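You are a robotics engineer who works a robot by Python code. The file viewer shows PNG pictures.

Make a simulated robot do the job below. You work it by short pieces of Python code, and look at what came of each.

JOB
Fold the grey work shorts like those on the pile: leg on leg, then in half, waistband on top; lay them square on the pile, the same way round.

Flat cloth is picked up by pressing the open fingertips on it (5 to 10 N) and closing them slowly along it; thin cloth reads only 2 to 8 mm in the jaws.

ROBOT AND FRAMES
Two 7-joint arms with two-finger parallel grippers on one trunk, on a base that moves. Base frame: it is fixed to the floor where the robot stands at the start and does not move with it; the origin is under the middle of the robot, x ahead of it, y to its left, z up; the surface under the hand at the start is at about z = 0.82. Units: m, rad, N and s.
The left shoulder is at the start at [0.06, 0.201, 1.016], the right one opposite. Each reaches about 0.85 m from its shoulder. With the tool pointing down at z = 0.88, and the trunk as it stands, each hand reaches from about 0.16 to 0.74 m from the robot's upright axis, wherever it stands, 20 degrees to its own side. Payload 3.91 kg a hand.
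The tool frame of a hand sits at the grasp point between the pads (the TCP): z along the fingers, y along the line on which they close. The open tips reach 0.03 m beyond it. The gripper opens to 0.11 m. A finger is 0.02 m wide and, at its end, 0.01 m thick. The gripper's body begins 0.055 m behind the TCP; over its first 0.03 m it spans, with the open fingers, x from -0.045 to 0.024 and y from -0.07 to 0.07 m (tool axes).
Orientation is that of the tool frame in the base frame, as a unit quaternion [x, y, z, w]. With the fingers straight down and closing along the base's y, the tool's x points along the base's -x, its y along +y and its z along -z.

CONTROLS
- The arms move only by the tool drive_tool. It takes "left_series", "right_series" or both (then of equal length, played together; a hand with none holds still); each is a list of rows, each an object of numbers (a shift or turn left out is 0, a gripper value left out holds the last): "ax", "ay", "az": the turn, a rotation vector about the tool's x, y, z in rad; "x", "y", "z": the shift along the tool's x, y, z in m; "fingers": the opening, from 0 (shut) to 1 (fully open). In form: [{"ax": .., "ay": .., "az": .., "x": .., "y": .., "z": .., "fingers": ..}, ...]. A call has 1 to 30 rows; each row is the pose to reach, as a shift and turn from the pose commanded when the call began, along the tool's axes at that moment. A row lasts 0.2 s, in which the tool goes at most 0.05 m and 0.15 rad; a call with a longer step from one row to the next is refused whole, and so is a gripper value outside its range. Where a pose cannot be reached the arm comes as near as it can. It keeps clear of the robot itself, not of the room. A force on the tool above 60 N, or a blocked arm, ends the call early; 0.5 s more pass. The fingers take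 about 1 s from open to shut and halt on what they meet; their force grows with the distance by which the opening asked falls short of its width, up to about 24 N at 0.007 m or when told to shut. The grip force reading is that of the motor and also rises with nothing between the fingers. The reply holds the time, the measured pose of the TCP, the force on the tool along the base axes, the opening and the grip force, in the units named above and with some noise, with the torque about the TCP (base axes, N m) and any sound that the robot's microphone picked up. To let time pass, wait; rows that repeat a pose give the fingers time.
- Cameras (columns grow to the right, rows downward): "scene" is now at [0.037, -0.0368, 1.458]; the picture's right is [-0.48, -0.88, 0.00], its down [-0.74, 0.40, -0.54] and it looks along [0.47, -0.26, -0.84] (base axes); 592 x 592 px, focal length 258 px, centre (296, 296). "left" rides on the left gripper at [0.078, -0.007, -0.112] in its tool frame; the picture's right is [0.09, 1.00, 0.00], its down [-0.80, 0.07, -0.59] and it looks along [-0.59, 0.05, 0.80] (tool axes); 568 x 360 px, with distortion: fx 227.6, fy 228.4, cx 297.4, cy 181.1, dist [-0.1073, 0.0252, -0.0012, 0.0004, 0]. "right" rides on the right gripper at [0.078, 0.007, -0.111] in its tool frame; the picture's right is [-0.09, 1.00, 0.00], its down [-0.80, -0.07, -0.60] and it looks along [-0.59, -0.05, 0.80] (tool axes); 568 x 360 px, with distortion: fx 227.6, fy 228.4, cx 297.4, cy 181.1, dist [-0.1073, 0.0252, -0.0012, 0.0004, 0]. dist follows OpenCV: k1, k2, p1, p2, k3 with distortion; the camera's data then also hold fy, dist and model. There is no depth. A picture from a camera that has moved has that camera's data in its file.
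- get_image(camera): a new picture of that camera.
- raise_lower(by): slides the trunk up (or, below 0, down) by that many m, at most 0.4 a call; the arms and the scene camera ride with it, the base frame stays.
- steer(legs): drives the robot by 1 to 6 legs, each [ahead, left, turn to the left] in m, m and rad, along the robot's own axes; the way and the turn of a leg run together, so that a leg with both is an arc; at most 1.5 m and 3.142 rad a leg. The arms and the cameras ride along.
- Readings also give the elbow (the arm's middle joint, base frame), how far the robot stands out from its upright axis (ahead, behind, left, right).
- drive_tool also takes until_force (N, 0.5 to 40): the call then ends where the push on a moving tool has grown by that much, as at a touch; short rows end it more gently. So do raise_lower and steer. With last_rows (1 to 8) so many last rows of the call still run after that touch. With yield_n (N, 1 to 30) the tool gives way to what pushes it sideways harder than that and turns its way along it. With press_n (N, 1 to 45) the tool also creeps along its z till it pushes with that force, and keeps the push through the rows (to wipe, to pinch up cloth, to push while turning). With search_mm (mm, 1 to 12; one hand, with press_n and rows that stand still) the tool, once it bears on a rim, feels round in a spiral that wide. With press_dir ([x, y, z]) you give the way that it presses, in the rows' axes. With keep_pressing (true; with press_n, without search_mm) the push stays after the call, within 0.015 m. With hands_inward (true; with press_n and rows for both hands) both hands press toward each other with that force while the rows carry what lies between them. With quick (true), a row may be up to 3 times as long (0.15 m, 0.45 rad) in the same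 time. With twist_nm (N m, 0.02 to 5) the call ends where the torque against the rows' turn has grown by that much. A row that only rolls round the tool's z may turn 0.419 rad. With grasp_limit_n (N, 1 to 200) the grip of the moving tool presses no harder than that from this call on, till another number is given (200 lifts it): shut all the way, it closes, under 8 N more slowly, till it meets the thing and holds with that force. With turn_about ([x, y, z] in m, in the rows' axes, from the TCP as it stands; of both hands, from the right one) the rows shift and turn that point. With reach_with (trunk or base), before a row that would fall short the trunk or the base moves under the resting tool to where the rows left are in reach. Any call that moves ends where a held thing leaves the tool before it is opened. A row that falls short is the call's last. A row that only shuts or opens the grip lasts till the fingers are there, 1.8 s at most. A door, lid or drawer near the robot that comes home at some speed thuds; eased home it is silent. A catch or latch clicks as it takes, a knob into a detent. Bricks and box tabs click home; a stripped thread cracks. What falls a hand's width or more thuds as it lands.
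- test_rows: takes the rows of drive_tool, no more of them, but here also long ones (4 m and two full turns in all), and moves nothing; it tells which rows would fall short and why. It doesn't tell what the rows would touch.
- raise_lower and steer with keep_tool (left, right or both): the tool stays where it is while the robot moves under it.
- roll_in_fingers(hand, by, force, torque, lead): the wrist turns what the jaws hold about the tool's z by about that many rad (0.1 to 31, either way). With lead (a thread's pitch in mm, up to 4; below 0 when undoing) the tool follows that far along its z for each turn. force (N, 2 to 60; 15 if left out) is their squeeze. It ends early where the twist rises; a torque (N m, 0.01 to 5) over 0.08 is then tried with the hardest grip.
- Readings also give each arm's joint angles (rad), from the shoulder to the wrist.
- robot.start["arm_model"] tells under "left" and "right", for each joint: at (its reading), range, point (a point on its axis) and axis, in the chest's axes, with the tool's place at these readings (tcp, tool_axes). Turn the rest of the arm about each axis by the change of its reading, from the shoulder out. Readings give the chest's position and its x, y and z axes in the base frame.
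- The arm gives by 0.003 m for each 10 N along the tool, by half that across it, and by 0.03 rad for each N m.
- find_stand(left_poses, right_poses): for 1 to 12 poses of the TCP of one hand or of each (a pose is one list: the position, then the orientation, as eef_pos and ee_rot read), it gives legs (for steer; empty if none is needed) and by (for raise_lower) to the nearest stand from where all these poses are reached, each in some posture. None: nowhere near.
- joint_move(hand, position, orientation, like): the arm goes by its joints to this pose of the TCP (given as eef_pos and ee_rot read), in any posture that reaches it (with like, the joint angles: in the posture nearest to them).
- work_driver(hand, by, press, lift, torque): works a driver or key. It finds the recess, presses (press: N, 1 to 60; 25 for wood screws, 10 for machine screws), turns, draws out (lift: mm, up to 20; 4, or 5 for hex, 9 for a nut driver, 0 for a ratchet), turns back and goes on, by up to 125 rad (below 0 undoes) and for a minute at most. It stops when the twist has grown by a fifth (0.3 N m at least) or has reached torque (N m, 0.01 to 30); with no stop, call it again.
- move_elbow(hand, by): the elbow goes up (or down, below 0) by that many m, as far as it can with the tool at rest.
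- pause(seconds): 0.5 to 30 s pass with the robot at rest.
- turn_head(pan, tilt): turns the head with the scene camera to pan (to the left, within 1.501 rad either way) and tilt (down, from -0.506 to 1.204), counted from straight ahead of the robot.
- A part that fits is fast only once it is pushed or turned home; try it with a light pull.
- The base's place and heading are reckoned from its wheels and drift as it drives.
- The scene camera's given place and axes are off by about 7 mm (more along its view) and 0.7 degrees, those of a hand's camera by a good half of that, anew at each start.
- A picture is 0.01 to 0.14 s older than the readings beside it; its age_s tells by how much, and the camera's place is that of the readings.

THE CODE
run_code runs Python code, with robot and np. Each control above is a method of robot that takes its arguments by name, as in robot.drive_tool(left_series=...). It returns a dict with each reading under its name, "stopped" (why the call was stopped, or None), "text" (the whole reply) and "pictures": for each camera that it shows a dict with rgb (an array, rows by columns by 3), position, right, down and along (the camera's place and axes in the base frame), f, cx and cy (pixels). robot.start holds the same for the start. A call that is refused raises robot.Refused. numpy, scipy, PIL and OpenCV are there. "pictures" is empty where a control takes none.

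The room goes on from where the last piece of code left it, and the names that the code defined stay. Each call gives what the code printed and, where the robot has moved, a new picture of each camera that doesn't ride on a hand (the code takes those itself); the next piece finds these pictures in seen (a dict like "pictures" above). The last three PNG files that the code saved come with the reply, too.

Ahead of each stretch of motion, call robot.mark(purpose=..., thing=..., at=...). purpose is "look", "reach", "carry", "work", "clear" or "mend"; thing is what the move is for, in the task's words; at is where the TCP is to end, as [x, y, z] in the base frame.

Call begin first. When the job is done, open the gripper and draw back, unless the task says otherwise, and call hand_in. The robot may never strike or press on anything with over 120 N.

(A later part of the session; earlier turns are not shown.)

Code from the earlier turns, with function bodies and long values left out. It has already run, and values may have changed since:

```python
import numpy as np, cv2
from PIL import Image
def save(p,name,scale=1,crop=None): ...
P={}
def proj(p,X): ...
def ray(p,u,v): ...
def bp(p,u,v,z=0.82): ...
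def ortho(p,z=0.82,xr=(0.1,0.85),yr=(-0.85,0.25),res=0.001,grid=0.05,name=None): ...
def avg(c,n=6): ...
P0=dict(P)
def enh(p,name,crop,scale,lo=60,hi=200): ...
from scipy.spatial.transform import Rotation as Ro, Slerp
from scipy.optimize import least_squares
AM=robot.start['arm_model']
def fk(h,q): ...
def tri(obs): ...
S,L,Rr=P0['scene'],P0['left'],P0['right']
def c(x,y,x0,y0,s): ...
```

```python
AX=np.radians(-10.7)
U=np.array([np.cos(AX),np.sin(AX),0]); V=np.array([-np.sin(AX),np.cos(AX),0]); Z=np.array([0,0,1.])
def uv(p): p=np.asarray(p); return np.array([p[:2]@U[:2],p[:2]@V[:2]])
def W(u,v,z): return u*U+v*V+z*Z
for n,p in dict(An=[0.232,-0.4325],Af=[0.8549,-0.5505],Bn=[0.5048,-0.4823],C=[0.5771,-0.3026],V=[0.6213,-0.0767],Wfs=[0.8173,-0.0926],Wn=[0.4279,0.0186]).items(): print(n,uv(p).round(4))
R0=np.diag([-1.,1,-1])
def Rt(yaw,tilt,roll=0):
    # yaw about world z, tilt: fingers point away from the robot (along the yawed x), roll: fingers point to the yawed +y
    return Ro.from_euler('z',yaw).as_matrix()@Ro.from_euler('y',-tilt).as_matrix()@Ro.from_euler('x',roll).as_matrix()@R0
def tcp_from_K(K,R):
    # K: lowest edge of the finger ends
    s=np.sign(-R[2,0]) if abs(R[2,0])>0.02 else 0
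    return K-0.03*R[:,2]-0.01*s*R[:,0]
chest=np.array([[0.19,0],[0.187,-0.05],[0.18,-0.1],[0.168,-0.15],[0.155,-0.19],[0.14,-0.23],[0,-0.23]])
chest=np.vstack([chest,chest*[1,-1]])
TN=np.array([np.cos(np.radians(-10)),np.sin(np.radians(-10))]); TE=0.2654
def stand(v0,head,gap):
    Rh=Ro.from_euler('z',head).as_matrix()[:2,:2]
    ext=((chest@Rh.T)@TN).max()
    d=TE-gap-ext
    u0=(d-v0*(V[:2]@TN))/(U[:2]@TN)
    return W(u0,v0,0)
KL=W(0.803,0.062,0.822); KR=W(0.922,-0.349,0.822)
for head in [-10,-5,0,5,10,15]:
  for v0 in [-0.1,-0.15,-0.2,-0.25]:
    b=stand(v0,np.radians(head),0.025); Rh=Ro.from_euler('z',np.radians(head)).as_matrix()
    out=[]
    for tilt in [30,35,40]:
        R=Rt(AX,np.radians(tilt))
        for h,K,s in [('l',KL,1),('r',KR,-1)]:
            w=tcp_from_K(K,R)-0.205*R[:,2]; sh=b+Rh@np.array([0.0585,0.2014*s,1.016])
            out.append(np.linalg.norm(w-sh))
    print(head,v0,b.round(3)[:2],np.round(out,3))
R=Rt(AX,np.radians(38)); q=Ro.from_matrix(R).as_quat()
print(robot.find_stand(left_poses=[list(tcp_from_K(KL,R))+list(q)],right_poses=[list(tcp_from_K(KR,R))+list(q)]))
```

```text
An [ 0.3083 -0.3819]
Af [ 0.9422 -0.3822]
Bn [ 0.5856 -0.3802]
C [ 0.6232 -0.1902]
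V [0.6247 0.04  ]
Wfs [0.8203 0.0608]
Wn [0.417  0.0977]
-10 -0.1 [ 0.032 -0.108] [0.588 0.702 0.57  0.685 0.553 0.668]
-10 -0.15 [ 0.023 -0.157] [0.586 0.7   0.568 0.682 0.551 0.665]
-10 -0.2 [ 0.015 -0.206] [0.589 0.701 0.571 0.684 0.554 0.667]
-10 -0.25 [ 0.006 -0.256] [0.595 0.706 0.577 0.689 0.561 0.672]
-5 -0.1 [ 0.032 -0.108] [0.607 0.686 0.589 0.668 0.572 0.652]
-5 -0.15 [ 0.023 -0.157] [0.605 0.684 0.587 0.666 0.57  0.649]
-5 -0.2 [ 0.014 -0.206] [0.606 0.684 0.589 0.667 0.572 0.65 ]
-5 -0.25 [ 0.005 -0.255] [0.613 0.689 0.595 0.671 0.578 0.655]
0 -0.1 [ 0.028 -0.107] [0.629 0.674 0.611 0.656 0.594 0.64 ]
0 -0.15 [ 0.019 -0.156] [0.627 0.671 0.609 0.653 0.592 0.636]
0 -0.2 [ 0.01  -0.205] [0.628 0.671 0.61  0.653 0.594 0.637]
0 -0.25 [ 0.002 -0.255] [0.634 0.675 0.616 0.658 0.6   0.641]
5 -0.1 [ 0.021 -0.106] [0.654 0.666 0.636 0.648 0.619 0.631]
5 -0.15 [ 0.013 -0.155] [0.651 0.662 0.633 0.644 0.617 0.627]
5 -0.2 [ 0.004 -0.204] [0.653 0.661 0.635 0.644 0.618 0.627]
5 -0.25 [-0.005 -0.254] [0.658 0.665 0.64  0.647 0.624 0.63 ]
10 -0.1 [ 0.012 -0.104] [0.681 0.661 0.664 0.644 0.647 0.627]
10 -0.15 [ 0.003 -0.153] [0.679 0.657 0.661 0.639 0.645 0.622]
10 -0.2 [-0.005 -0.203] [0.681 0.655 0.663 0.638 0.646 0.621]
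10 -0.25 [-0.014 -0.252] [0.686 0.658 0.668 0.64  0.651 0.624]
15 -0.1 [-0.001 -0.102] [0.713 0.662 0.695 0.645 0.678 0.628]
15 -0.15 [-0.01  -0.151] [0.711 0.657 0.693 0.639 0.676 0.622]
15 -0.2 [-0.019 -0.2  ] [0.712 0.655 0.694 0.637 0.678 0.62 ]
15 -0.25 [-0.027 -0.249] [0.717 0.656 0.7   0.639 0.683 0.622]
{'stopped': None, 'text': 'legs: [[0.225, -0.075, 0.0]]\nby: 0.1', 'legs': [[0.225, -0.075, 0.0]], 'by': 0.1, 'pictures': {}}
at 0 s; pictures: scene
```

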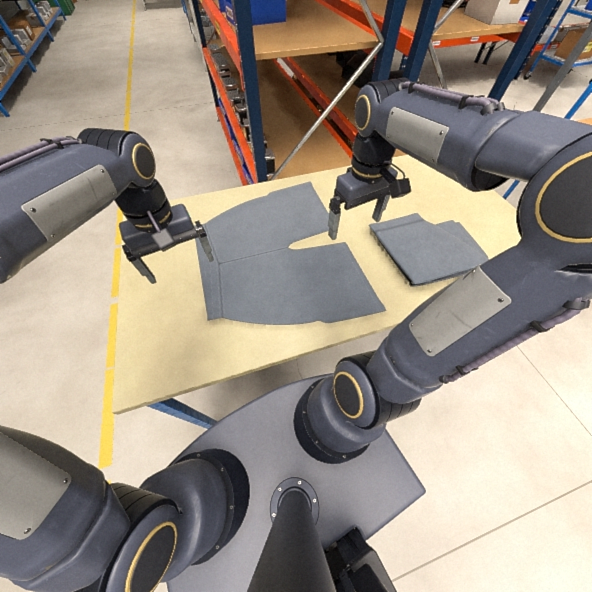

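```python
def pose(p,R): return [float(x) for x in p]+[float(x) for x in Ro.from_matrix(R).as_quat()]
for tilt in [0,-20,20,30,45]:
    R=Rt(AX,np.radians(tilt))
    r=robot.find_stand(left_poses=[pose(tcp_from_K(KL,R),R)],right_poses=[pose(tcp_from_K(KR,R),R)]); print(tilt,r['text'].replace('\n',' '))
R=Rt(0,0)
for x in [0.6,0.7,0.75,0.8,0.9,1.0,1.2]:
    r=robot.find_stand(right_poses=[pose([x,-0.25,0.85],R)]); print(x,r['text'].replace('\n',' '))
for x in [-0.8,-1.2]:
    r=robot.find_stand(right_poses=[pose([x,-0.25,0.85],R)]); print(x,r['text'].replace('\n',' '))
```

```text
0 legs: [[0.3, -0.15, 0.0]] by: 0.1
-20 legs: [[0.3, -0.15, 0.0]] by: 0.1
20 legs: [[0.225, -0.15, 0.0]] by: 0.1
30 legs: [[0.225, -0.075, 0.0]] by: 0.1
45 legs: [[0.15, -0.15, 0.0]] by: 0.1
0.6 legs: [[0.075, 0.0, 0.0]] by: 0.1
0.7 legs: [[0.15, -0.075, 0.0]] by: 0.1
0.75 legs: [[0.225, -0.075, 0.0]] by: 0.1
0.8 legs: [[0.225, -0.075, 0.0]] by: 0.1
0.9 legs: [[0.225, -0.075, 0.0], [0.0, 0.0, 0.524]] by: 0.1
1.0 legs: [[0.675, 0.375, 0.0]] by: 0.1
1.2 legs: [[0.975, 0.45, 0.0]] by: 0.0
-0.8 legs: [[-0.375, 0.0, 0.0]] by: 0.0
-1.2 legs: [[-0.75, 0.0, 0.0]] by: 0.0
at 0 s; pictures: scene
```

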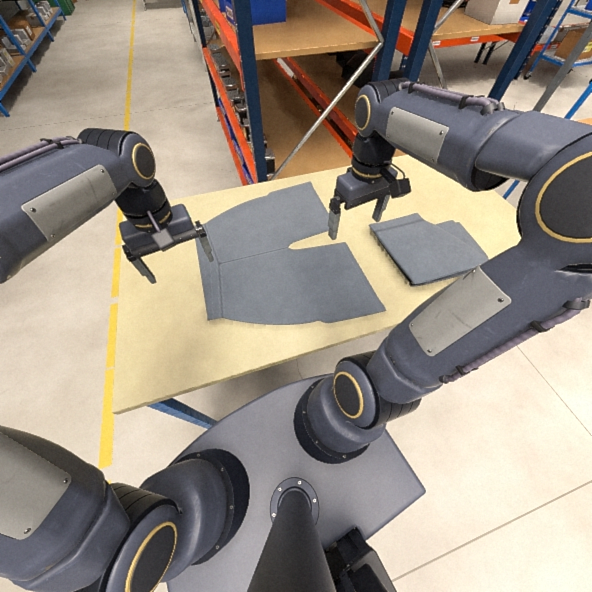

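```python
ST={}
def upd(r):
    for k,v in r.items():
        if k not in('pictures','text'): ST[k]=v
    return r
upd({k:v for k,v in robot.start.items() if k!='arm_model'})
def cur(h): return np.array(ST[h+'_eef_pos'],float), Ro.from_quat(ST[h+'_ee_rot']).as_matrix()
def brief(r):
    upd(r)
    print('t',r.get('t'),'stopped:',r.get('stopped'),'| base',r.get('robot x, y, heading'),'chest',r.get('chest position'))
    for h in ['left','right']:
        p,R=cur(h); print(' ',h,p,'uv',uv(p).round(4),'F',r.get(h+'_contact_force'),'gap',r.get(h+'_finger_gap'),'gf',r.get(h+'_gripper_force'),'q',r.get(h+'_joint angles'))
    extra=[l for l in r['text'].split('\n') if not any(l.startswith(s) for s in ('t:','left_','right_','trunk','robot x','stands','chest','head'))]
    if extra: print('  ',extra)
    return r
robot.mark(purpose='reach',thing='far leg of the grey work shorts',at=[0.845,-0.515,0.85])
r=brief(robot.raise_lower(by=0.125))
print(r['text'])
r=robot.find_stand(left_poses=[pose(W(0.803,0.062,0.852),Rt(AX,0))],right_poses=[pose(W(0.925,-0.349,0.852),Rt(AX,0))]); print(r['text'])
P1={c:avg(c,3) for c in ['scene','left','right']}
save(P1['left'],'l.png',2); save(P1['right'],'r.png',2)
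```

```text
t 2.1 stopped: None | base [0.0014, 0.001, -0.003] chest [0.0018, -0.0009, 1.1406]
  left [0.4459 0.0102 1.1823] uv [0.4363 0.0928] F [-0.2, 0.2, 0.0] gap 0.1102 gf 0.0 q [-0.649, 0.555, -0.073, 1.412, -0.257, 1.379, 0.658]
  right [ 0.3597 -0.3671  1.1994] uv [ 0.4216 -0.2939] F [0.1, 0.0, 0.1] gap 0.1102 gf 0.1 q [0.103, -0.016, -0.108, 1.691, -0.347, 1.401, -0.162]
t: 2.1
left_eef_pos: [0.4459, 0.0102, 1.1823]
left_ee_rot: [0.0, 1.0, 0.0, -0.001]
left_contact_force: [-0.2, 0.2, 0.0]
left_ft_torque: [-0.03, -0.02, 0.0]
left_finger_gap: 0.1102
left_gripper_force: 0.0
left_joint angles: [-0.649, 0.555, -0.073, 1.412, -0.257, 1.379, 0.658]
left_elbow: [0.202, 0.199, 1.448]
right_eef_pos: [0.3597, -0.3671, 1.1994]
right_ee_rot: [0.0, 1.0, 0.001, -0.001]
right_contact_force: [0.1, 0.0, 0.1]
right_ft_torque: [0.02, 0.0, 0.01]
right_finger_gap: 0.1102
right_gripper_force: 0.1
right_joint angles: [0.103, -0.016, -0.108, 1.691, -0.347, 1.401, -0.162]
right_elbow: [0.055, -0.317, 1.459]
trunk travel left (down, up): [-0.585, 0.005]
robot x, y, heading: [0.0014, 0.001, -0.003]
stands out: [0.5, 0.29, 0.3, 0.44]
chest position: [0.0018, -0.0009, 1.1406]
chest axes: [[1.0, 0.0, -0.0015], [0.0, 1.0, 0.0008], [0.0015, -0.0008, 1.0]]
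head pan, tilt: [-0.501, 1.0]
legs: [[0.3, -0.15, 0.0]]
by: 0.0
at 2 s; pictures: scene, l.png, r.png
```

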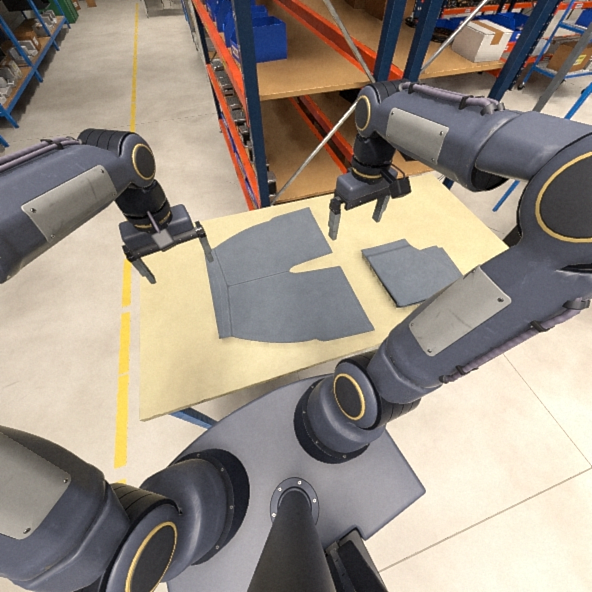

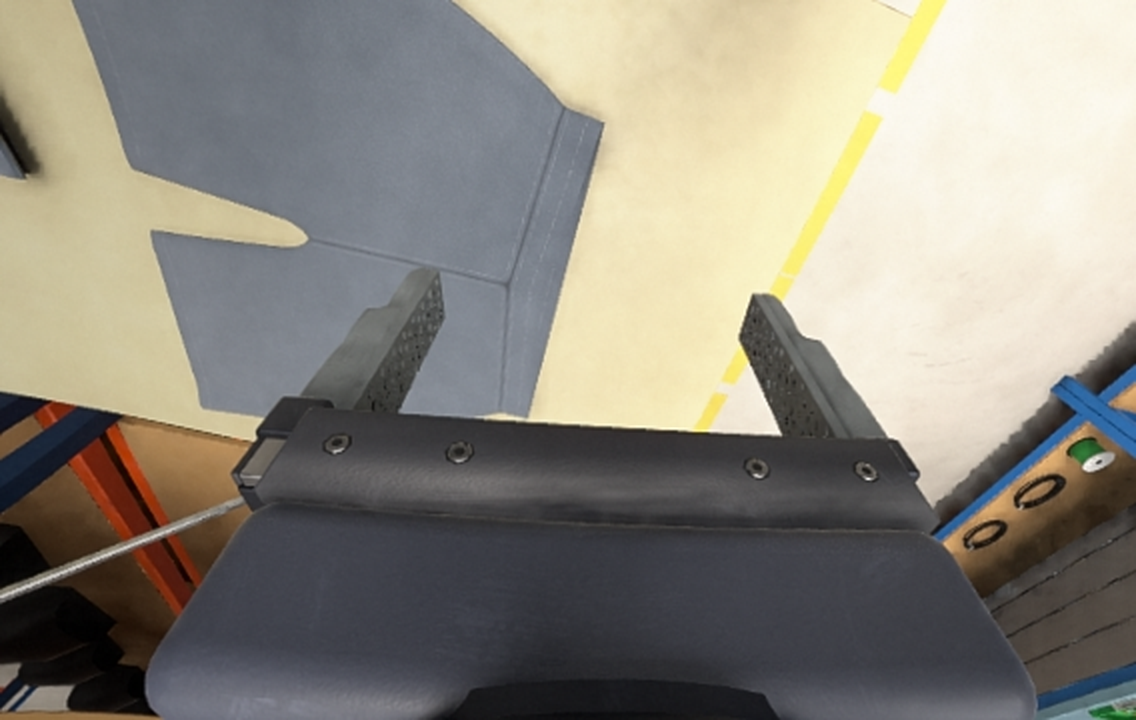

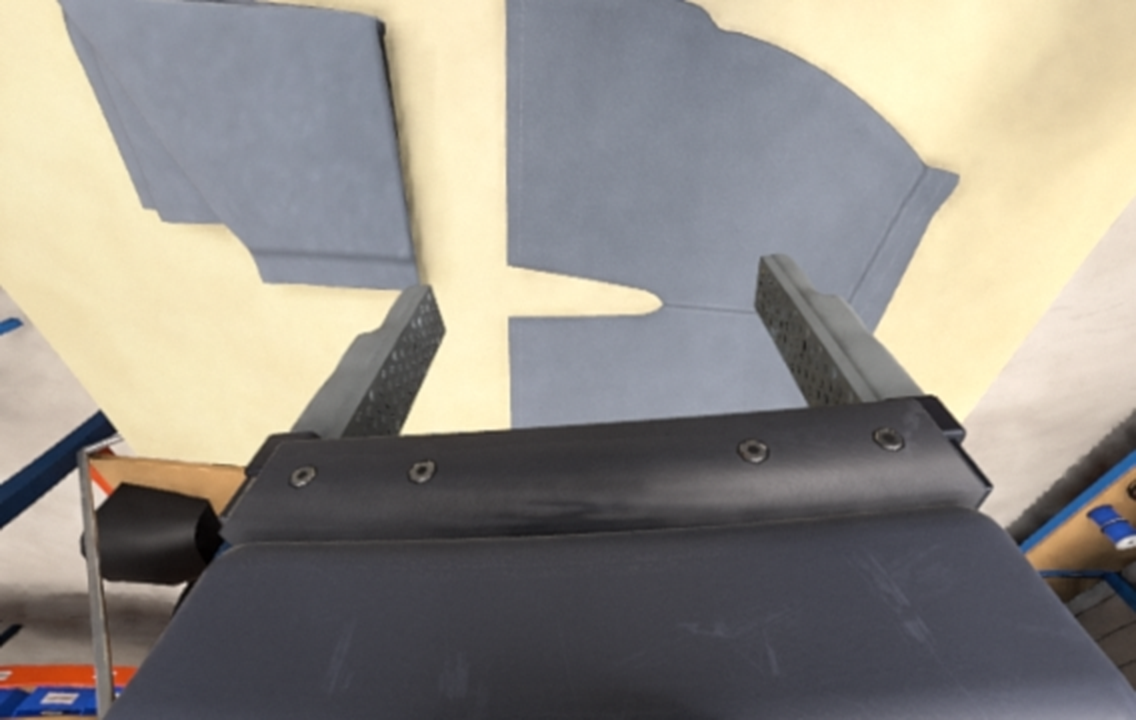

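```python
from scipy.spatial import cKDTree
from scipy import ndimage as ndi
def edges(p):
    a=cv2.GaussianBlur(p['rgb'].astype(np.float32),(0,0),0.7)
    s=a.sum(2)+1; y=(a[...,0]-a[...,2])/s*3   # yellow>0, cloth<0
    lum=s/3
    table=(y>0.15)&(lum>140)&((a[...,1]/a[...,0])>0.88)
    cloth=(y<-0.04)&(lum>95)&(lum<185)
    f=a[...,0]
    near=ndi.binary_dilation(ndi.binary_erosion(table,iterations=1),iterations=4)&ndi.binary_dilation(ndi.binary_erosion(cloth,iterations=2),iterations=5)
    gx=cv2.Sobel(f,cv2.CV_32F,1,0)/8; gy=cv2.Sobel(f,cv2.CV_32F,0,1)/8; g=np.hypot(gx,gy)
    ys,xs=np.nonzero(near&(g>8))
    nx=gx[ys,xs]/g[ys,xs]; ny=gy[ys,xs]/g[ys,xs]
    gm=ndi.map_coordinates(g,[ys-ny,xs-nx],order=1); gp=ndi.map_coordinates(g,[ys+ny,xs+nx],order=1); g0=g[ys,xs]
    k=(g0>=gm)&(g0>=gp)
    d=0.5*(gm-gp)/(gm-2*g0+gp-1e-9)
    pts=np.stack([xs+d*nx,ys+d*ny],1)[k]
    # check both sides
    n=np.stack([nx,ny],1)[k]
    def at(m,q): return ndi.map_coordinates(m.astype(float),[q[:,1],q[:,0]],order=0,mode='nearest')>0.5
    ok=at(cloth,pts-3*n)&at(cloth,pts-5*n)&at(table,pts+4*n)
    return pts[ok]
def normpts(p,px):
    px=np.asarray(px,float).reshape(-1,2)
    if 'dist' in p:
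        K=np.array([[p['f'],0,p['cx']],[0,p['fy'],p['cy']],[0,0,1]])
        xy=cv2.undistortPointsIter(px[:,None,:],K,np.array(p['dist']),None,None,(3,100,1e-9))[:,0]
    else: xy=(px-[p['cx'],p['cy']])/p['f']
    return np.c_[xy,np.ones(len(xy))]
def corr(p,e):
    Rc=np.stack([p['right'],p['down'],p['along']],1)
    u_,_,vt=np.linalg.svd(Rc); Rc=u_@vt
    q=dict(p); Rn=Rc@Ro.from_rotvec(e[3:]).as_matrix()
    q['position']=p['position']+Rc@e[:3]; q['right'],q['down'],q['along']=Rn.T
    return q
def bpn(p,n,z):
    d=n@np.stack([p['right'],p['down'],p['along']]); return p['position']+d*((z-p['position'][2])/d[:,2])[:,None]
views=[(c_,Pk[c_]) for Pk in (P0,P1) for c_ in ['scene','left','right']]
E=[]
for c_,p in views:
    n=normpts(p,edges(p)); X=bpn(p,n,0.822); u_=X@U; v_=X@V
    k=(u_>0.28)&(u_<0.97)&(v_>-0.41)&(v_<0.13)&~((v_>0.03)&(np.abs(u_-0.62)>0.13))
    E.append(n[k]); print(c_,k.sum())
import matplotlib; matplotlib.use('Agg'); import matplotlib.pyplot as plt
def plotE(cal,z,name):
    plt.figure(figsize=(10,12))
    for (c_,p),n in zip(views,E):
        X=bpn(corr(p,cal[c_]),n,z); plt.plot(-(X@V),X@U,'.',ms=2,label=c_)
    plt.axis('equal'); plt.grid(); plt.legend(); plt.tight_layout(); plt.savefig(name,dpi=90); plt.close()
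plotE({c_:np.zeros(6) for c_ in ['scene','left','right']},0.822,'e.png')
```

```text
scene 427
left 560
right 584
scene 432
left 567
right 530
Traceback (most recent call last):
  File "code10", line 45, in <module>
    import matplotlib; matplotlib.use('Agg'); import matplotlib.pyplot as plt
    ^^^^^^^^^^^^^^^^^
ModuleNotFoundError: No module named 'matplotlib'
at 2 s; pictures: none, as the robot has not moved
```

```python
CN=['scene','left','right']
def drawE(cal,z,name):
    im=np.full((760,620,3),255,np.uint8); col=dict(scene=(255,0,0),left=(0,160,0),right=(0,0,255))
    for (c_,p),n in zip(views,E):
        X=bpn(corr(p,cal[c_]),n,z)
        for a,b in zip(X@U,X@V): cv2.circle(im,(int((0.16-b)*1000),int((1.0-a)*1000)),1,col[c_],-1)
    Image.fromarray(im).save(name)
def unpack(x): return {c_:x[6*i:6*i+6] for i,c_ in enumerate(CN)},x[18]
sig=np.concatenate([[.005,.005,.008]+[np.radians(.5)]*3]+[[.003,.003,.004]+[np.radians(.3)]*3]*2)
# the tips of both hands, seen by the scene camera
x=np.r_[np.zeros(18),0.823]
for it in range(8):
    cal,z=unpack(x); Xs=[bpn(corr(p,cal[c_]),n,z)[:,:2] for (c_,p),n in zip(views,E)]
    pairs=[]
    for j in range(6):
        t=cKDTree(Xs[j]); _,nb=t.query(Xs[j],7); D=Xs[j][nb]-Xs[j][nb].mean(1,keepdims=True)
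        w,vv=np.linalg.eigh(np.einsum('nki,nkj->nij',D,D)); N=vv[:,:,0]
        for i in range(6):
            if i==j: continue
            d,k=t.query(Xs[i]); ok=d<(0.025 if it<3 else 0.005)
            pairs.append((i,j,np.nonzero(ok)[0][::3],k[ok][::3],N[k[ok]][::3]))
    def res(x):
        cal,z=unpack(x); Xs=[bpn(corr(p,cal[c_]),n,z)[:,:2] for (c_,p),n in zip(views,E)]
        r=np.concatenate([((Xs[i][a]-Xs[j][b])*N).sum(1) for i,j,a,b,N in pairs])
        r=r/np.sqrt(1+(r/(0.01 if it<3 else 0.002))**2)
        return np.r_[r/0.004,x[:18]/sig,(x[18]-0.823)/0.005]
    s=least_squares(res,x,x_scale=np.r_[sig,0.005]); x=s.x
    print(it,np.std(s.fun[:-19])*4,'mm z',x[18])
CAL,ZC=unpack(x)
for c_ in CN: print(c_,(CAL[c_][:3]*1000).round(1),np.degrees(CAL[c_][3:]).round(2))
drawE(CAL,ZC,'e.png')
def shot(c_,n=3): 
    return corr(avg(c_,n),CAL[c_])
ortho(corr(P1['scene'],CAL['scene']),z=ZC,xr=(0.1,1.0),yr=(-0.95,0.2),name='o_scene.png')
ortho(corr(P1['left'],CAL['left']),z=ZC,xr=(0.1,1.0),yr=(-0.95,0.2),name='o_left.png')
```

```text
0 1.0847299629068472 mm z 0.8227871810307171
1 0.8002075896746373 mm z 0.8225820322709962
2 0.8041427159687975 mm z 0.8225500763864974
3 0.4609335010995807 mm z 0.8226217335963177
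4 0.4635342139130701 mm z 0.8226008187969683
5 0.46328211259705543 mm z 0.8226033251951613
6 0.4633254051539468 mm z 0.8226024872337929
7 0.46328554744237094 mm z 0.8226033874252655
scene [-1.1  7.1 -1.7] [ 0.1   0.16 -0.31]
left [-0.2  0.4 -3.8] [0.02 0.26 0.24]
right [-0.9  1.9  4.1] [-0.57  0.24  0.35]
at 2 s; pictures: e.png, o_scene.png, o_left.png
```

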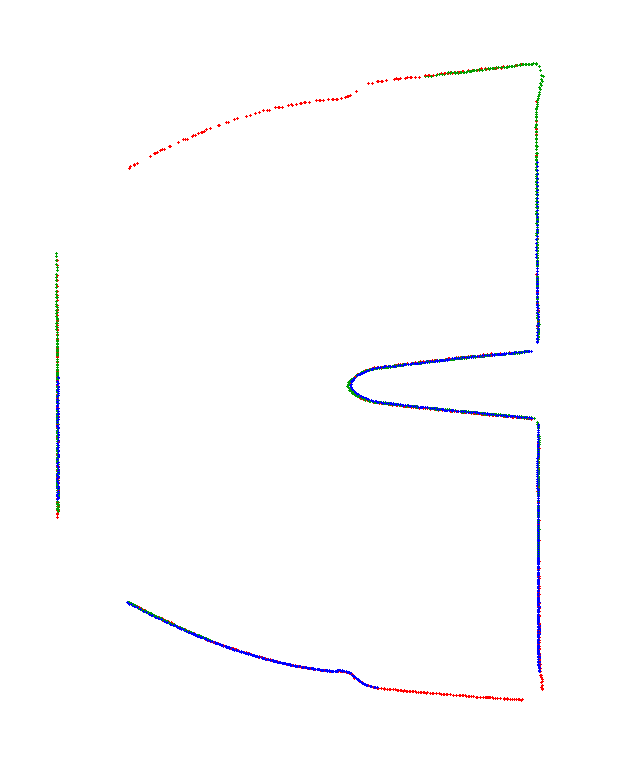

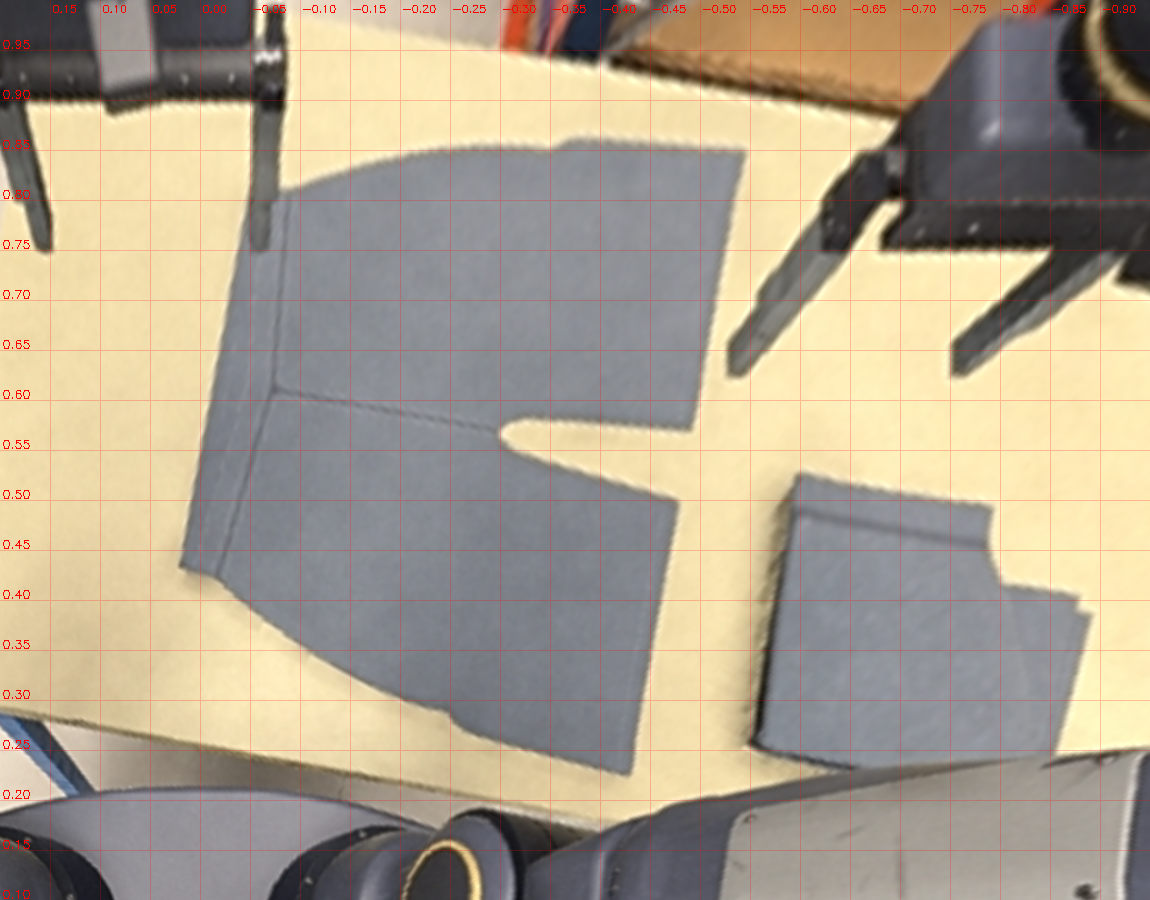

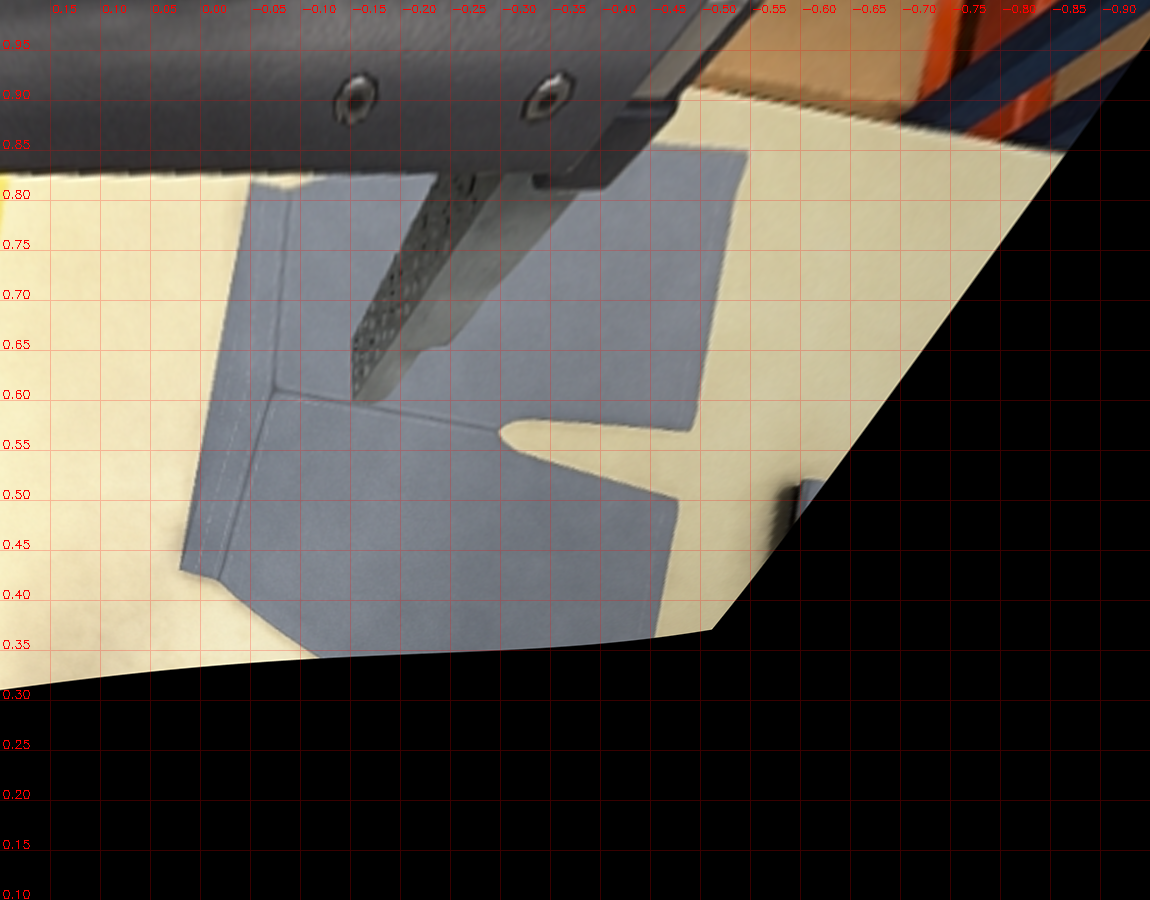

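```python
def orthoT(p,z=None,ur=(0.22,1.02),vr=(-0.85,0.2),res=0.001,grid=0.05,name=None,marks=(),gain=None):
    z=ZC if z is None else z
    us=np.arange(ur[1],ur[0],-res); vs=np.arange(vr[1],vr[0],-res)
    A,B=np.meshgrid(us,vs,indexing='ij')
    px=proj(p,A[...,None]*U+B[...,None]*V+z*Z).astype(np.float32)
    im=cv2.remap(p['rgb'],px[...,0],px[...,1],cv2.INTER_CUBIC)
    if gain: im=(np.clip((im.astype(float)-gain[0])/(gain[1]-gain[0]),0,1)*255).astype(np.uint8)
    if grid:
        ov=im.copy(); T=[]
        for x in np.arange(np.ceil(ur[0]/grid)*grid,ur[1],grid):
            r=int(round((ur[1]-x)/res)); cv2.line(ov,(0,r),(im.shape[1],r),(255,0,0),1); T.append((f'{x:.2f}',(2,r-2)))
        for y in np.arange(np.ceil(vr[0]/grid)*grid,vr[1],grid):
            c_=int(round((vr[1]-y)/res)); cv2.line(ov,(c_,0),(c_,im.shape[0]),(255,0,0),1); T.append((f'{y:.2f}',(c_+2,12)))
        im=cv2.addWeighted(im,0.8,ov,0.2,0)
        for s_,o in T: cv2.putText(im,s_,o,0,0.38,(255,0,0),1)
    for a,b in marks: cv2.circle(im,(int(round((vr[1]-b)/res)),int(round((ur[1]-a)/res))),2,(0,255,0),-1)
    if name: Image.fromarray(im).save(name)
    return im
OUT0=np.vstack([bpn(corr(p,CAL[c_]),n,ZC) for (c_,p),n in zip(views,E)]); OUT0=np.c_[OUT0@U,OUT0@V]
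robot.mark(purpose='reach',thing='far leg of the grey work shorts',at=[0.57,-0.547,1.2])
r=brief(robot.steer(legs=[[0.22,-0.18,0.0]]))
r=brief(robot.turn_head(pan=-0.1,tilt=1.0))
P2={c_:shot(c_) for c_ in CN}
orthoT(P2['scene'],name='o_scene.png',marks=OUT0[::25]); orthoT(P2['left'],name='o_left.png',marks=OUT0[::25]); orthoT(P2['right'],name='o_right.png',marks=OUT0[::25])
```

```text
t 4.4 stopped: None | base [0.2191, -0.1775, -0.002] chest [0.2178, -0.1789, 1.1406]
  left [ 0.6623 -0.1692  1.1827] uv [ 0.6822 -0.0433] F [0.0, -0.1, -0.2] gap 0.1102 gf 0.1 q [-0.651, 0.557, -0.073, 1.408, -0.257, 1.382, 0.658]
  right [ 0.5752 -0.5458  1.1997] uv [ 0.6665 -0.4295] F [0.1, 0.0, -0.1] gap 0.1102 gf 0.1 q [0.103, -0.016, -0.108, 1.689, -0.347, 1.403, -0.162]
t 5.7 stopped: None | base [0.2192, -0.1775, -0.002] chest [0.2174, -0.1786, 1.1406]
  left [ 0.6617 -0.1688  1.1832] uv [ 0.6815 -0.043 ] F [0.1, 0.1, -0.1] gap 0.1102 gf 0.0 q [-0.651, 0.555, -0.073, 1.41, -0.257, 1.381, 0.658]
  right [ 0.5746 -0.5454  1.2002] uv [ 0.6659 -0.4292] F [0.1, 0.2, -0.1] gap 0.1102 gf 0.2 q [0.103, -0.017, -0.106, 1.691, -0.347, 1.403, -0.162]
at 6 s; pictures: scene, o_scene.png, o_left.png, o_right.png
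```

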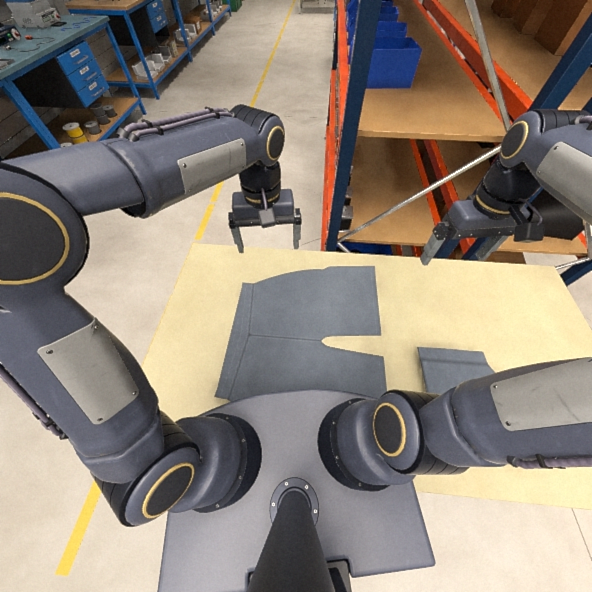

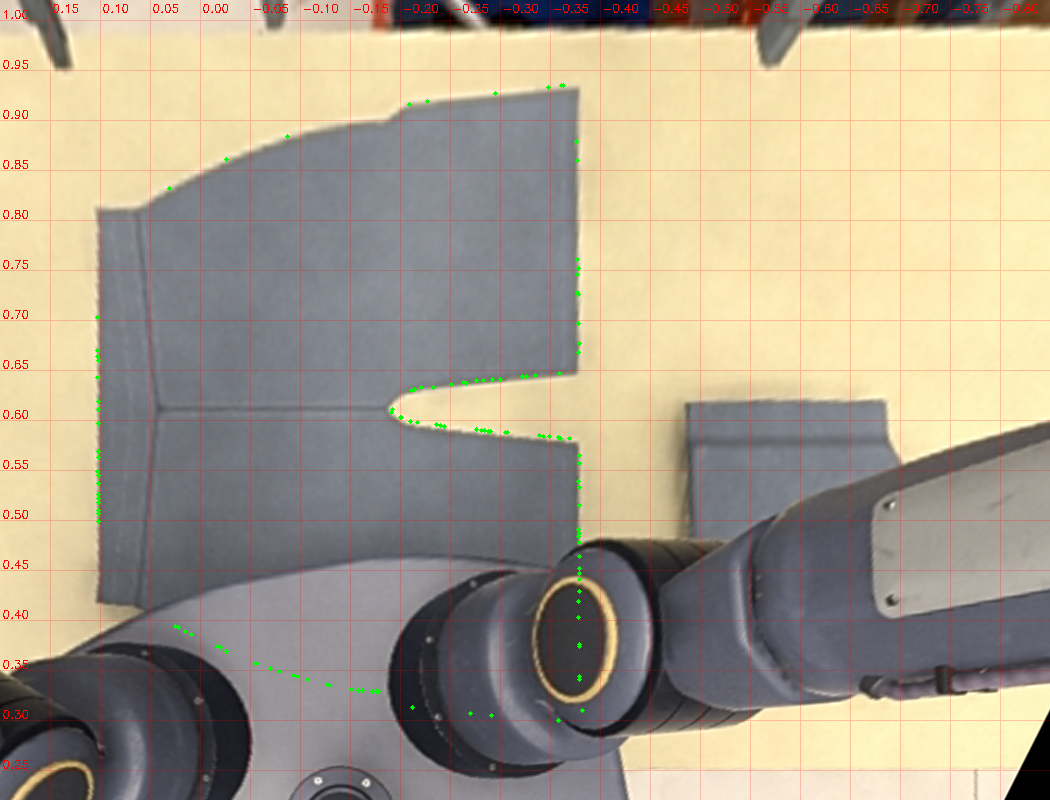

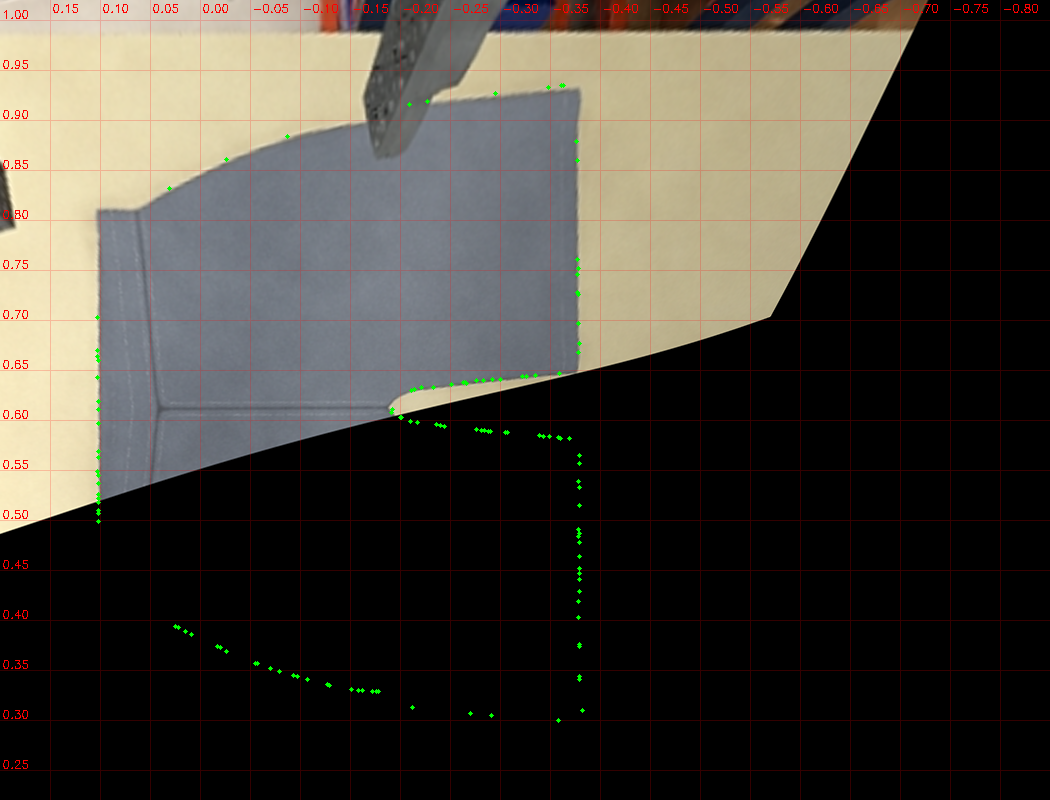

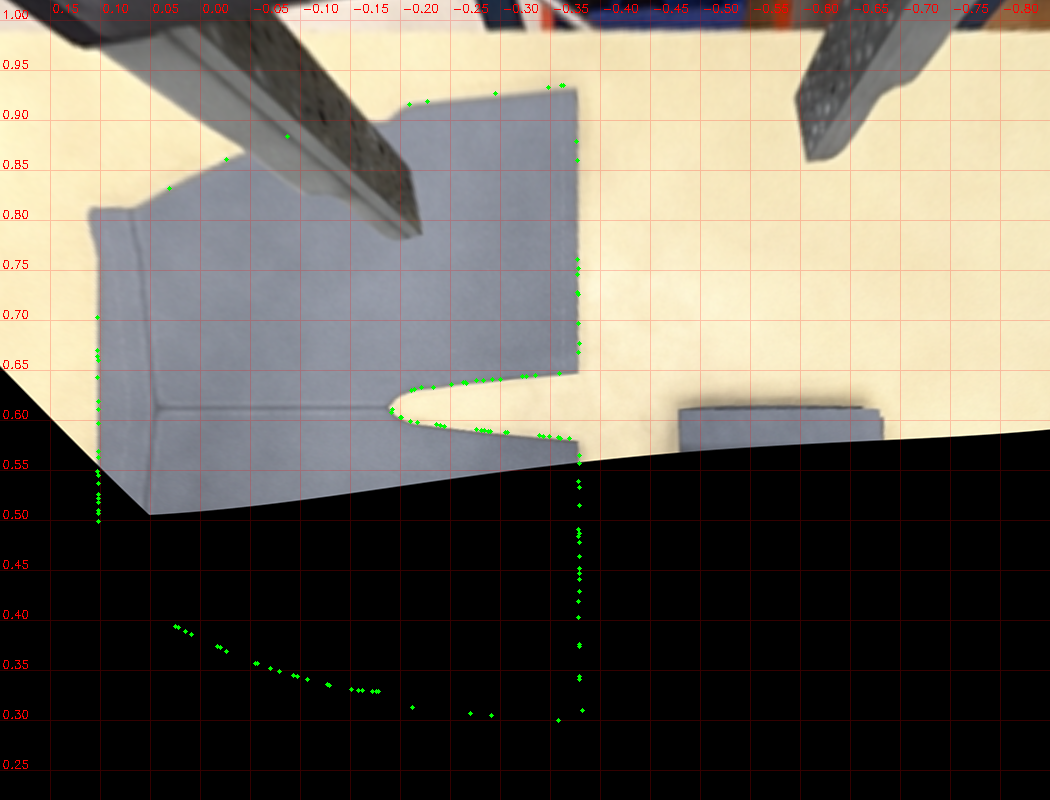

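```python
S0=corr(P0['scene'],CAL['scene']); S1=corr(P1['scene'],CAL['scene']); S2=P2['scene']
save(S1,'a.png',4,(200,0,480,230)); save(S2,'b.png',4,(300,30,592,290))
def smooth(t): return t*t*(3-2*t)
def rows_for(h,poses,fing=None,ref=None):
    p0,R0_=ref if ref else cur(h); out=[]
    for i,(p,R) in enumerate(poses):
        d=R0_.T@(np.asarray(p)-p0); w=Ro.from_matrix(R0_.T@R).as_rotvec()
        row=dict(x=d[0],y=d[1],z=d[2],ax=w[0],ay=w[1],az=w[2])
        if fing is not None and fing[i] is not None: row['fingers']=fing[i]
        out.append({k:round(float(v),5) for k,v in row.items()})
    return out
def bez(ctrl,t):
    c_=[np.asarray(a,float) for a in ctrl]
    while len(c_)>1: c_=[(1-t)*a+t*b for a,b in zip(c_[:-1],c_[1:])]
    return c_[0]
def ease(n,a=0.6):
    t=np.arange(1,n+1)/n; return (1-a)*t+a*smooth(t)
def path(h,ctrl,R1,n,a=0.6,start=None,rot_end=0.85):
    p0,Ra=start if start else cur(h)
    ts=np.linspace(0,1,200); pts=np.array([bez([p0]+list(ctrl),t) for t in ts]); s=np.r_[0,np.cumsum(np.linalg.norm(np.diff(pts,axis=0),axis=1))]
    sl=Slerp([0,1],Ro.from_matrix([Ra,R1])); out=[]
    for e in ease(n,a):
        p=np.array([np.interp(e*s[-1],s,pts[:,k]) for k in range(3)]) if s[-1]>1e-6 else pts[-1]
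        out.append((p,sl(min(1,e/rot_end)).as_matrix()))
    return out
def steps(h,poses,start=None):
    p0,Ra=start if start else cur(h); ps=[(p0,Ra)]+list(poses)
    return max(np.linalg.norm(a[0]-b[0]) for a,b in zip(ps,ps[1:])).round(3),max(Ro.from_matrix(a[1].T@b[1]).magnitude() for a,b in zip(ps,ps[1:])).round(3)
Rv=Rt(AX,0)
GL=W(0.795,0.103-0.003-0.010-0.025,0.853); GR=W(0.914,-0.378+0.003+0.010+0.025,0.853)
n=13
pl=path('left',[GL+0.15*Z,GL+0.025*Z],Rv,n); pr=path('right',[GR+0.15*Z,GR+0.025*Z],Rv,n)
print(steps('left',pl),steps('right',pr))
print(robot.test_rows(left_series=rows_for('left',pl+[(GL,Rv)]),right_series=rows_for('right',pr+[(GR,Rv)]))['text'])
```

```text
Traceback (most recent call last):
  File "code13", line 34, in <module>
    print(steps('left',pl),steps('right',pr))
          ~~~~~^^^^^^^^^^^
  File "code13", line 29, in steps
    return max(np.linalg.norm(a[0]-b[0]) for a,b in zip(ps,ps[1:])).round(3),max(Ro.from_matrix(a[1].T@b[1]).magnitude() for a,b in zip(ps,ps[1:])).round(3)
                                                                             ^^^^^^^^^^^^^^^^^^^^^^^^^^^^^^^^^^^^^^^^^^^^^^^^^^^^^^^^^^^^^^^^^^^^^^^^^^^^
AttributeError: 'float' object has no attribute 'round'
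at 6 s; pictures: a.png, b.png
```

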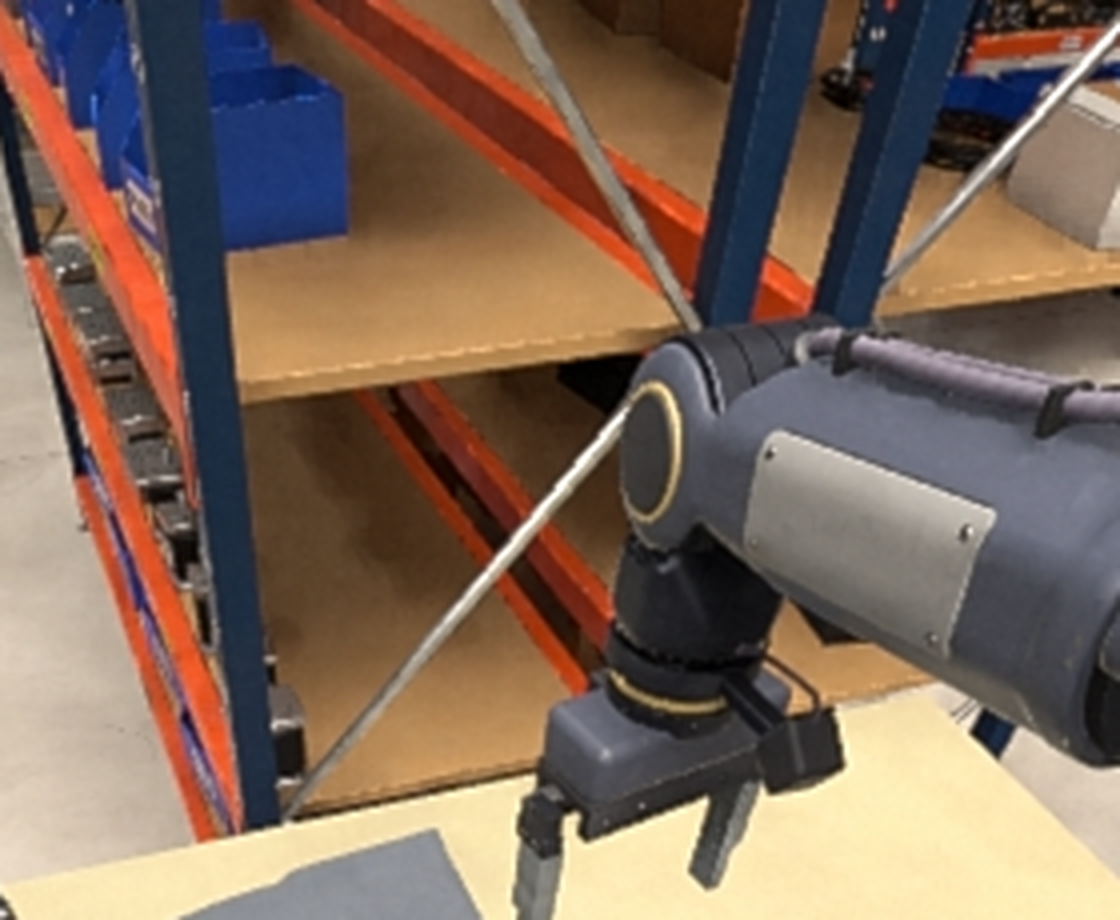

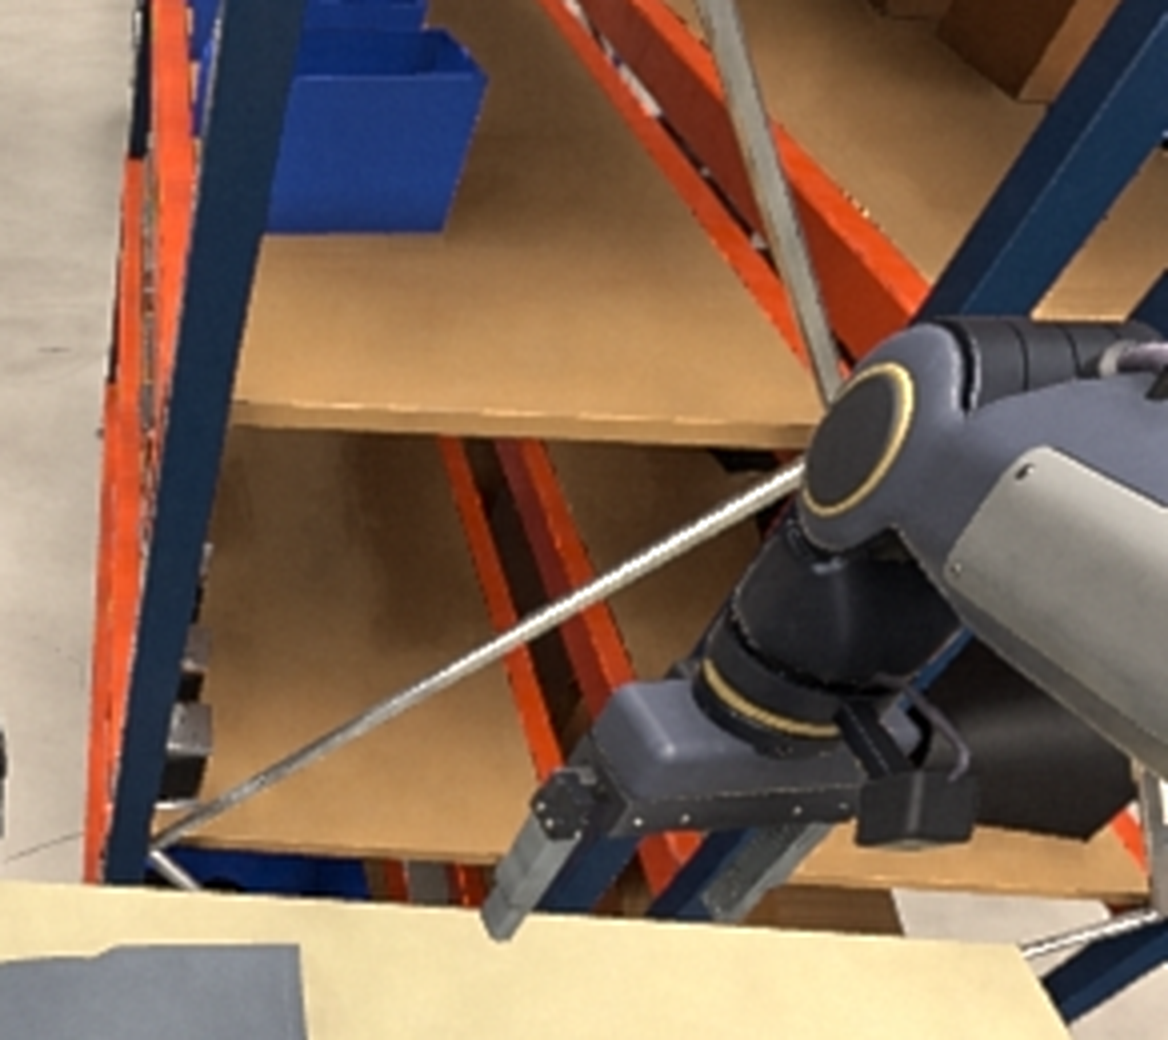

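```python
def steps(h,poses,start=None):
    p0,Ra=start if start else cur(h); ps=[(p0,Ra)]+list(poses)
    return round(float(max(np.linalg.norm(a[0]-b[0]) for a,b in zip(ps,ps[1:]))),3),round(float(max(Ro.from_matrix(a[1].T@b[1]).magnitude() for a,b in zip(ps,ps[1:]))),3)
def cc(x,y,x0,y0,s): return (x/s+x0-0.5,y/s+y0-0.5)
for n_,a,b in [('shelf',(242,405),(228,424)),('brace',(285,818),(152,848)),('box',(348,235),(443,232))]:
    X,e=tri([(S1,*cc(*a,200,0,4)),(S2,*cc(*b,300,30,4))]); print(n_,uv(X),X[2],e)
print(steps('left',pl),steps('right',pr))
print(robot.test_rows(left_series=rows_for('left',pl+[(GL,Rv)]),right_series=rows_for('right',pr+[(GR,Rv)]))['text'])
```

```text
shelf [ 1.24364801 -0.26296837] 1.1315 [array([-0.4, -0.3]), array([0.4, 0.4])]
brace [ 1.19991347 -0.26095338] 0.6689 [array([0., 0.]), array([-0., -0.])]
box [ 1.69374102 -0.51162456] 1.1283 [array([0.2, 0.1]), array([-0.2, -0.2])]
(0.035, 0.022) (0.043, 0.022)
every row is in reach
at 6 s; pictures: scene
```

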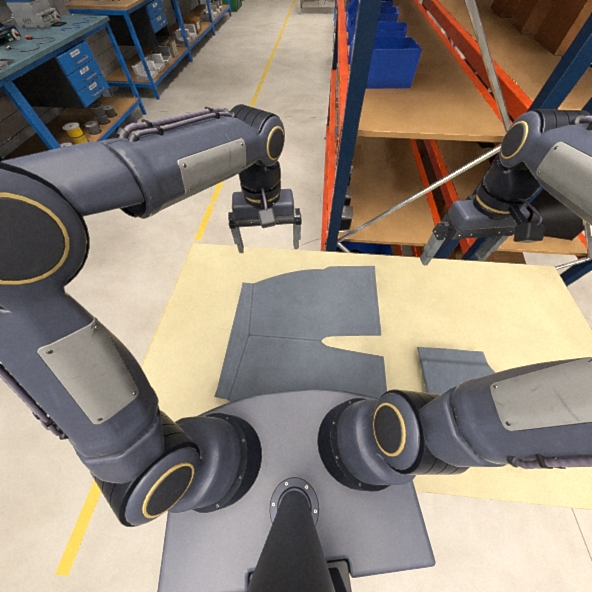

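```python
GL=W(0.794,0.061,0.853); GR=W(0.913,-0.336,0.853)
n=13
pl=path('left',[GL+0.15*Z,GL+0.025*Z],Rv,n); pr=path('right',[GR+0.15*Z,GR+0.025*Z],Rv,n)
f=[1-(1-0.46)*min(1,(i+1)/9) for i in range(n)]
robot.mark(purpose='reach',thing='far waist corner and far hem corner of the grey work shorts',at=[float(a) for a in GR])
r=brief(robot.drive_tool(left_series=rows_for('left',pl,f),right_series=rows_for('right',pr,f)))
P3={c_:shot(c_) for c_ in CN}
def mk(p,name,pts,scale=2):
    im=np.array(Image.fromarray(p['rgb']).resize((p['rgb'].shape[1]*scale,p['rgb'].shape[0]*scale),Image.LANCZOS))
    for X in pts:
        q=(proj(p,X)+0.5)*scale; cv2.circle(im,(int(q[0]),int(q[1])),3,(0,255,0),-1)
    Image.fromarray(im).save(name)
def foot(G,R,g,z): return [np.r_[(G+a*R[:,0]+b*R[:,1])[:2],z] for a in(-.01,.01) for b in(-g/2-.01,-g/2,g/2,g/2+.01)]
mk(P3['left'],'l.png',foot(GL,Rv,0.05,ZC)+foot(cur('left')[0],Rv,ST['left_finger_gap'],cur('left')[0][2]-0.03))
mk(P3['right'],'r.png',foot(GR,Rv,0.05,ZC)+foot(cur('right')[0],Rv,ST['right_finger_gap'],cur('right')[0][2]-0.03))
```

```text
t 9.3 stopped: None | base [0.2192, -0.1775, -0.002] chest [0.2191, -0.1784, 1.1406]
  left [ 0.7909 -0.0865  0.8792] uv [0.7932 0.0618] F [0.1, 0.0, -0.1] gap 0.051 gf 0.1 q [-0.225, 1.143, -0.11, 1.26, -0.337, 0.827, 0.232]
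  right [ 0.834  -0.4989  0.8786] uv [ 0.9121 -0.3354] F [0.2, 0.0, 0.0] gap 0.051 gf 0.0 q [0.173, 1.115, -0.124, 1.002, -0.279, 0.963, 0.11]
   ["left joints allow a turn about the tool's z of: [3.665, -3.491]", "right joints allow a turn about the tool's z of: [3.316, -3.316]"]
at 9 s; pictures: scene, l.png, r.png
```

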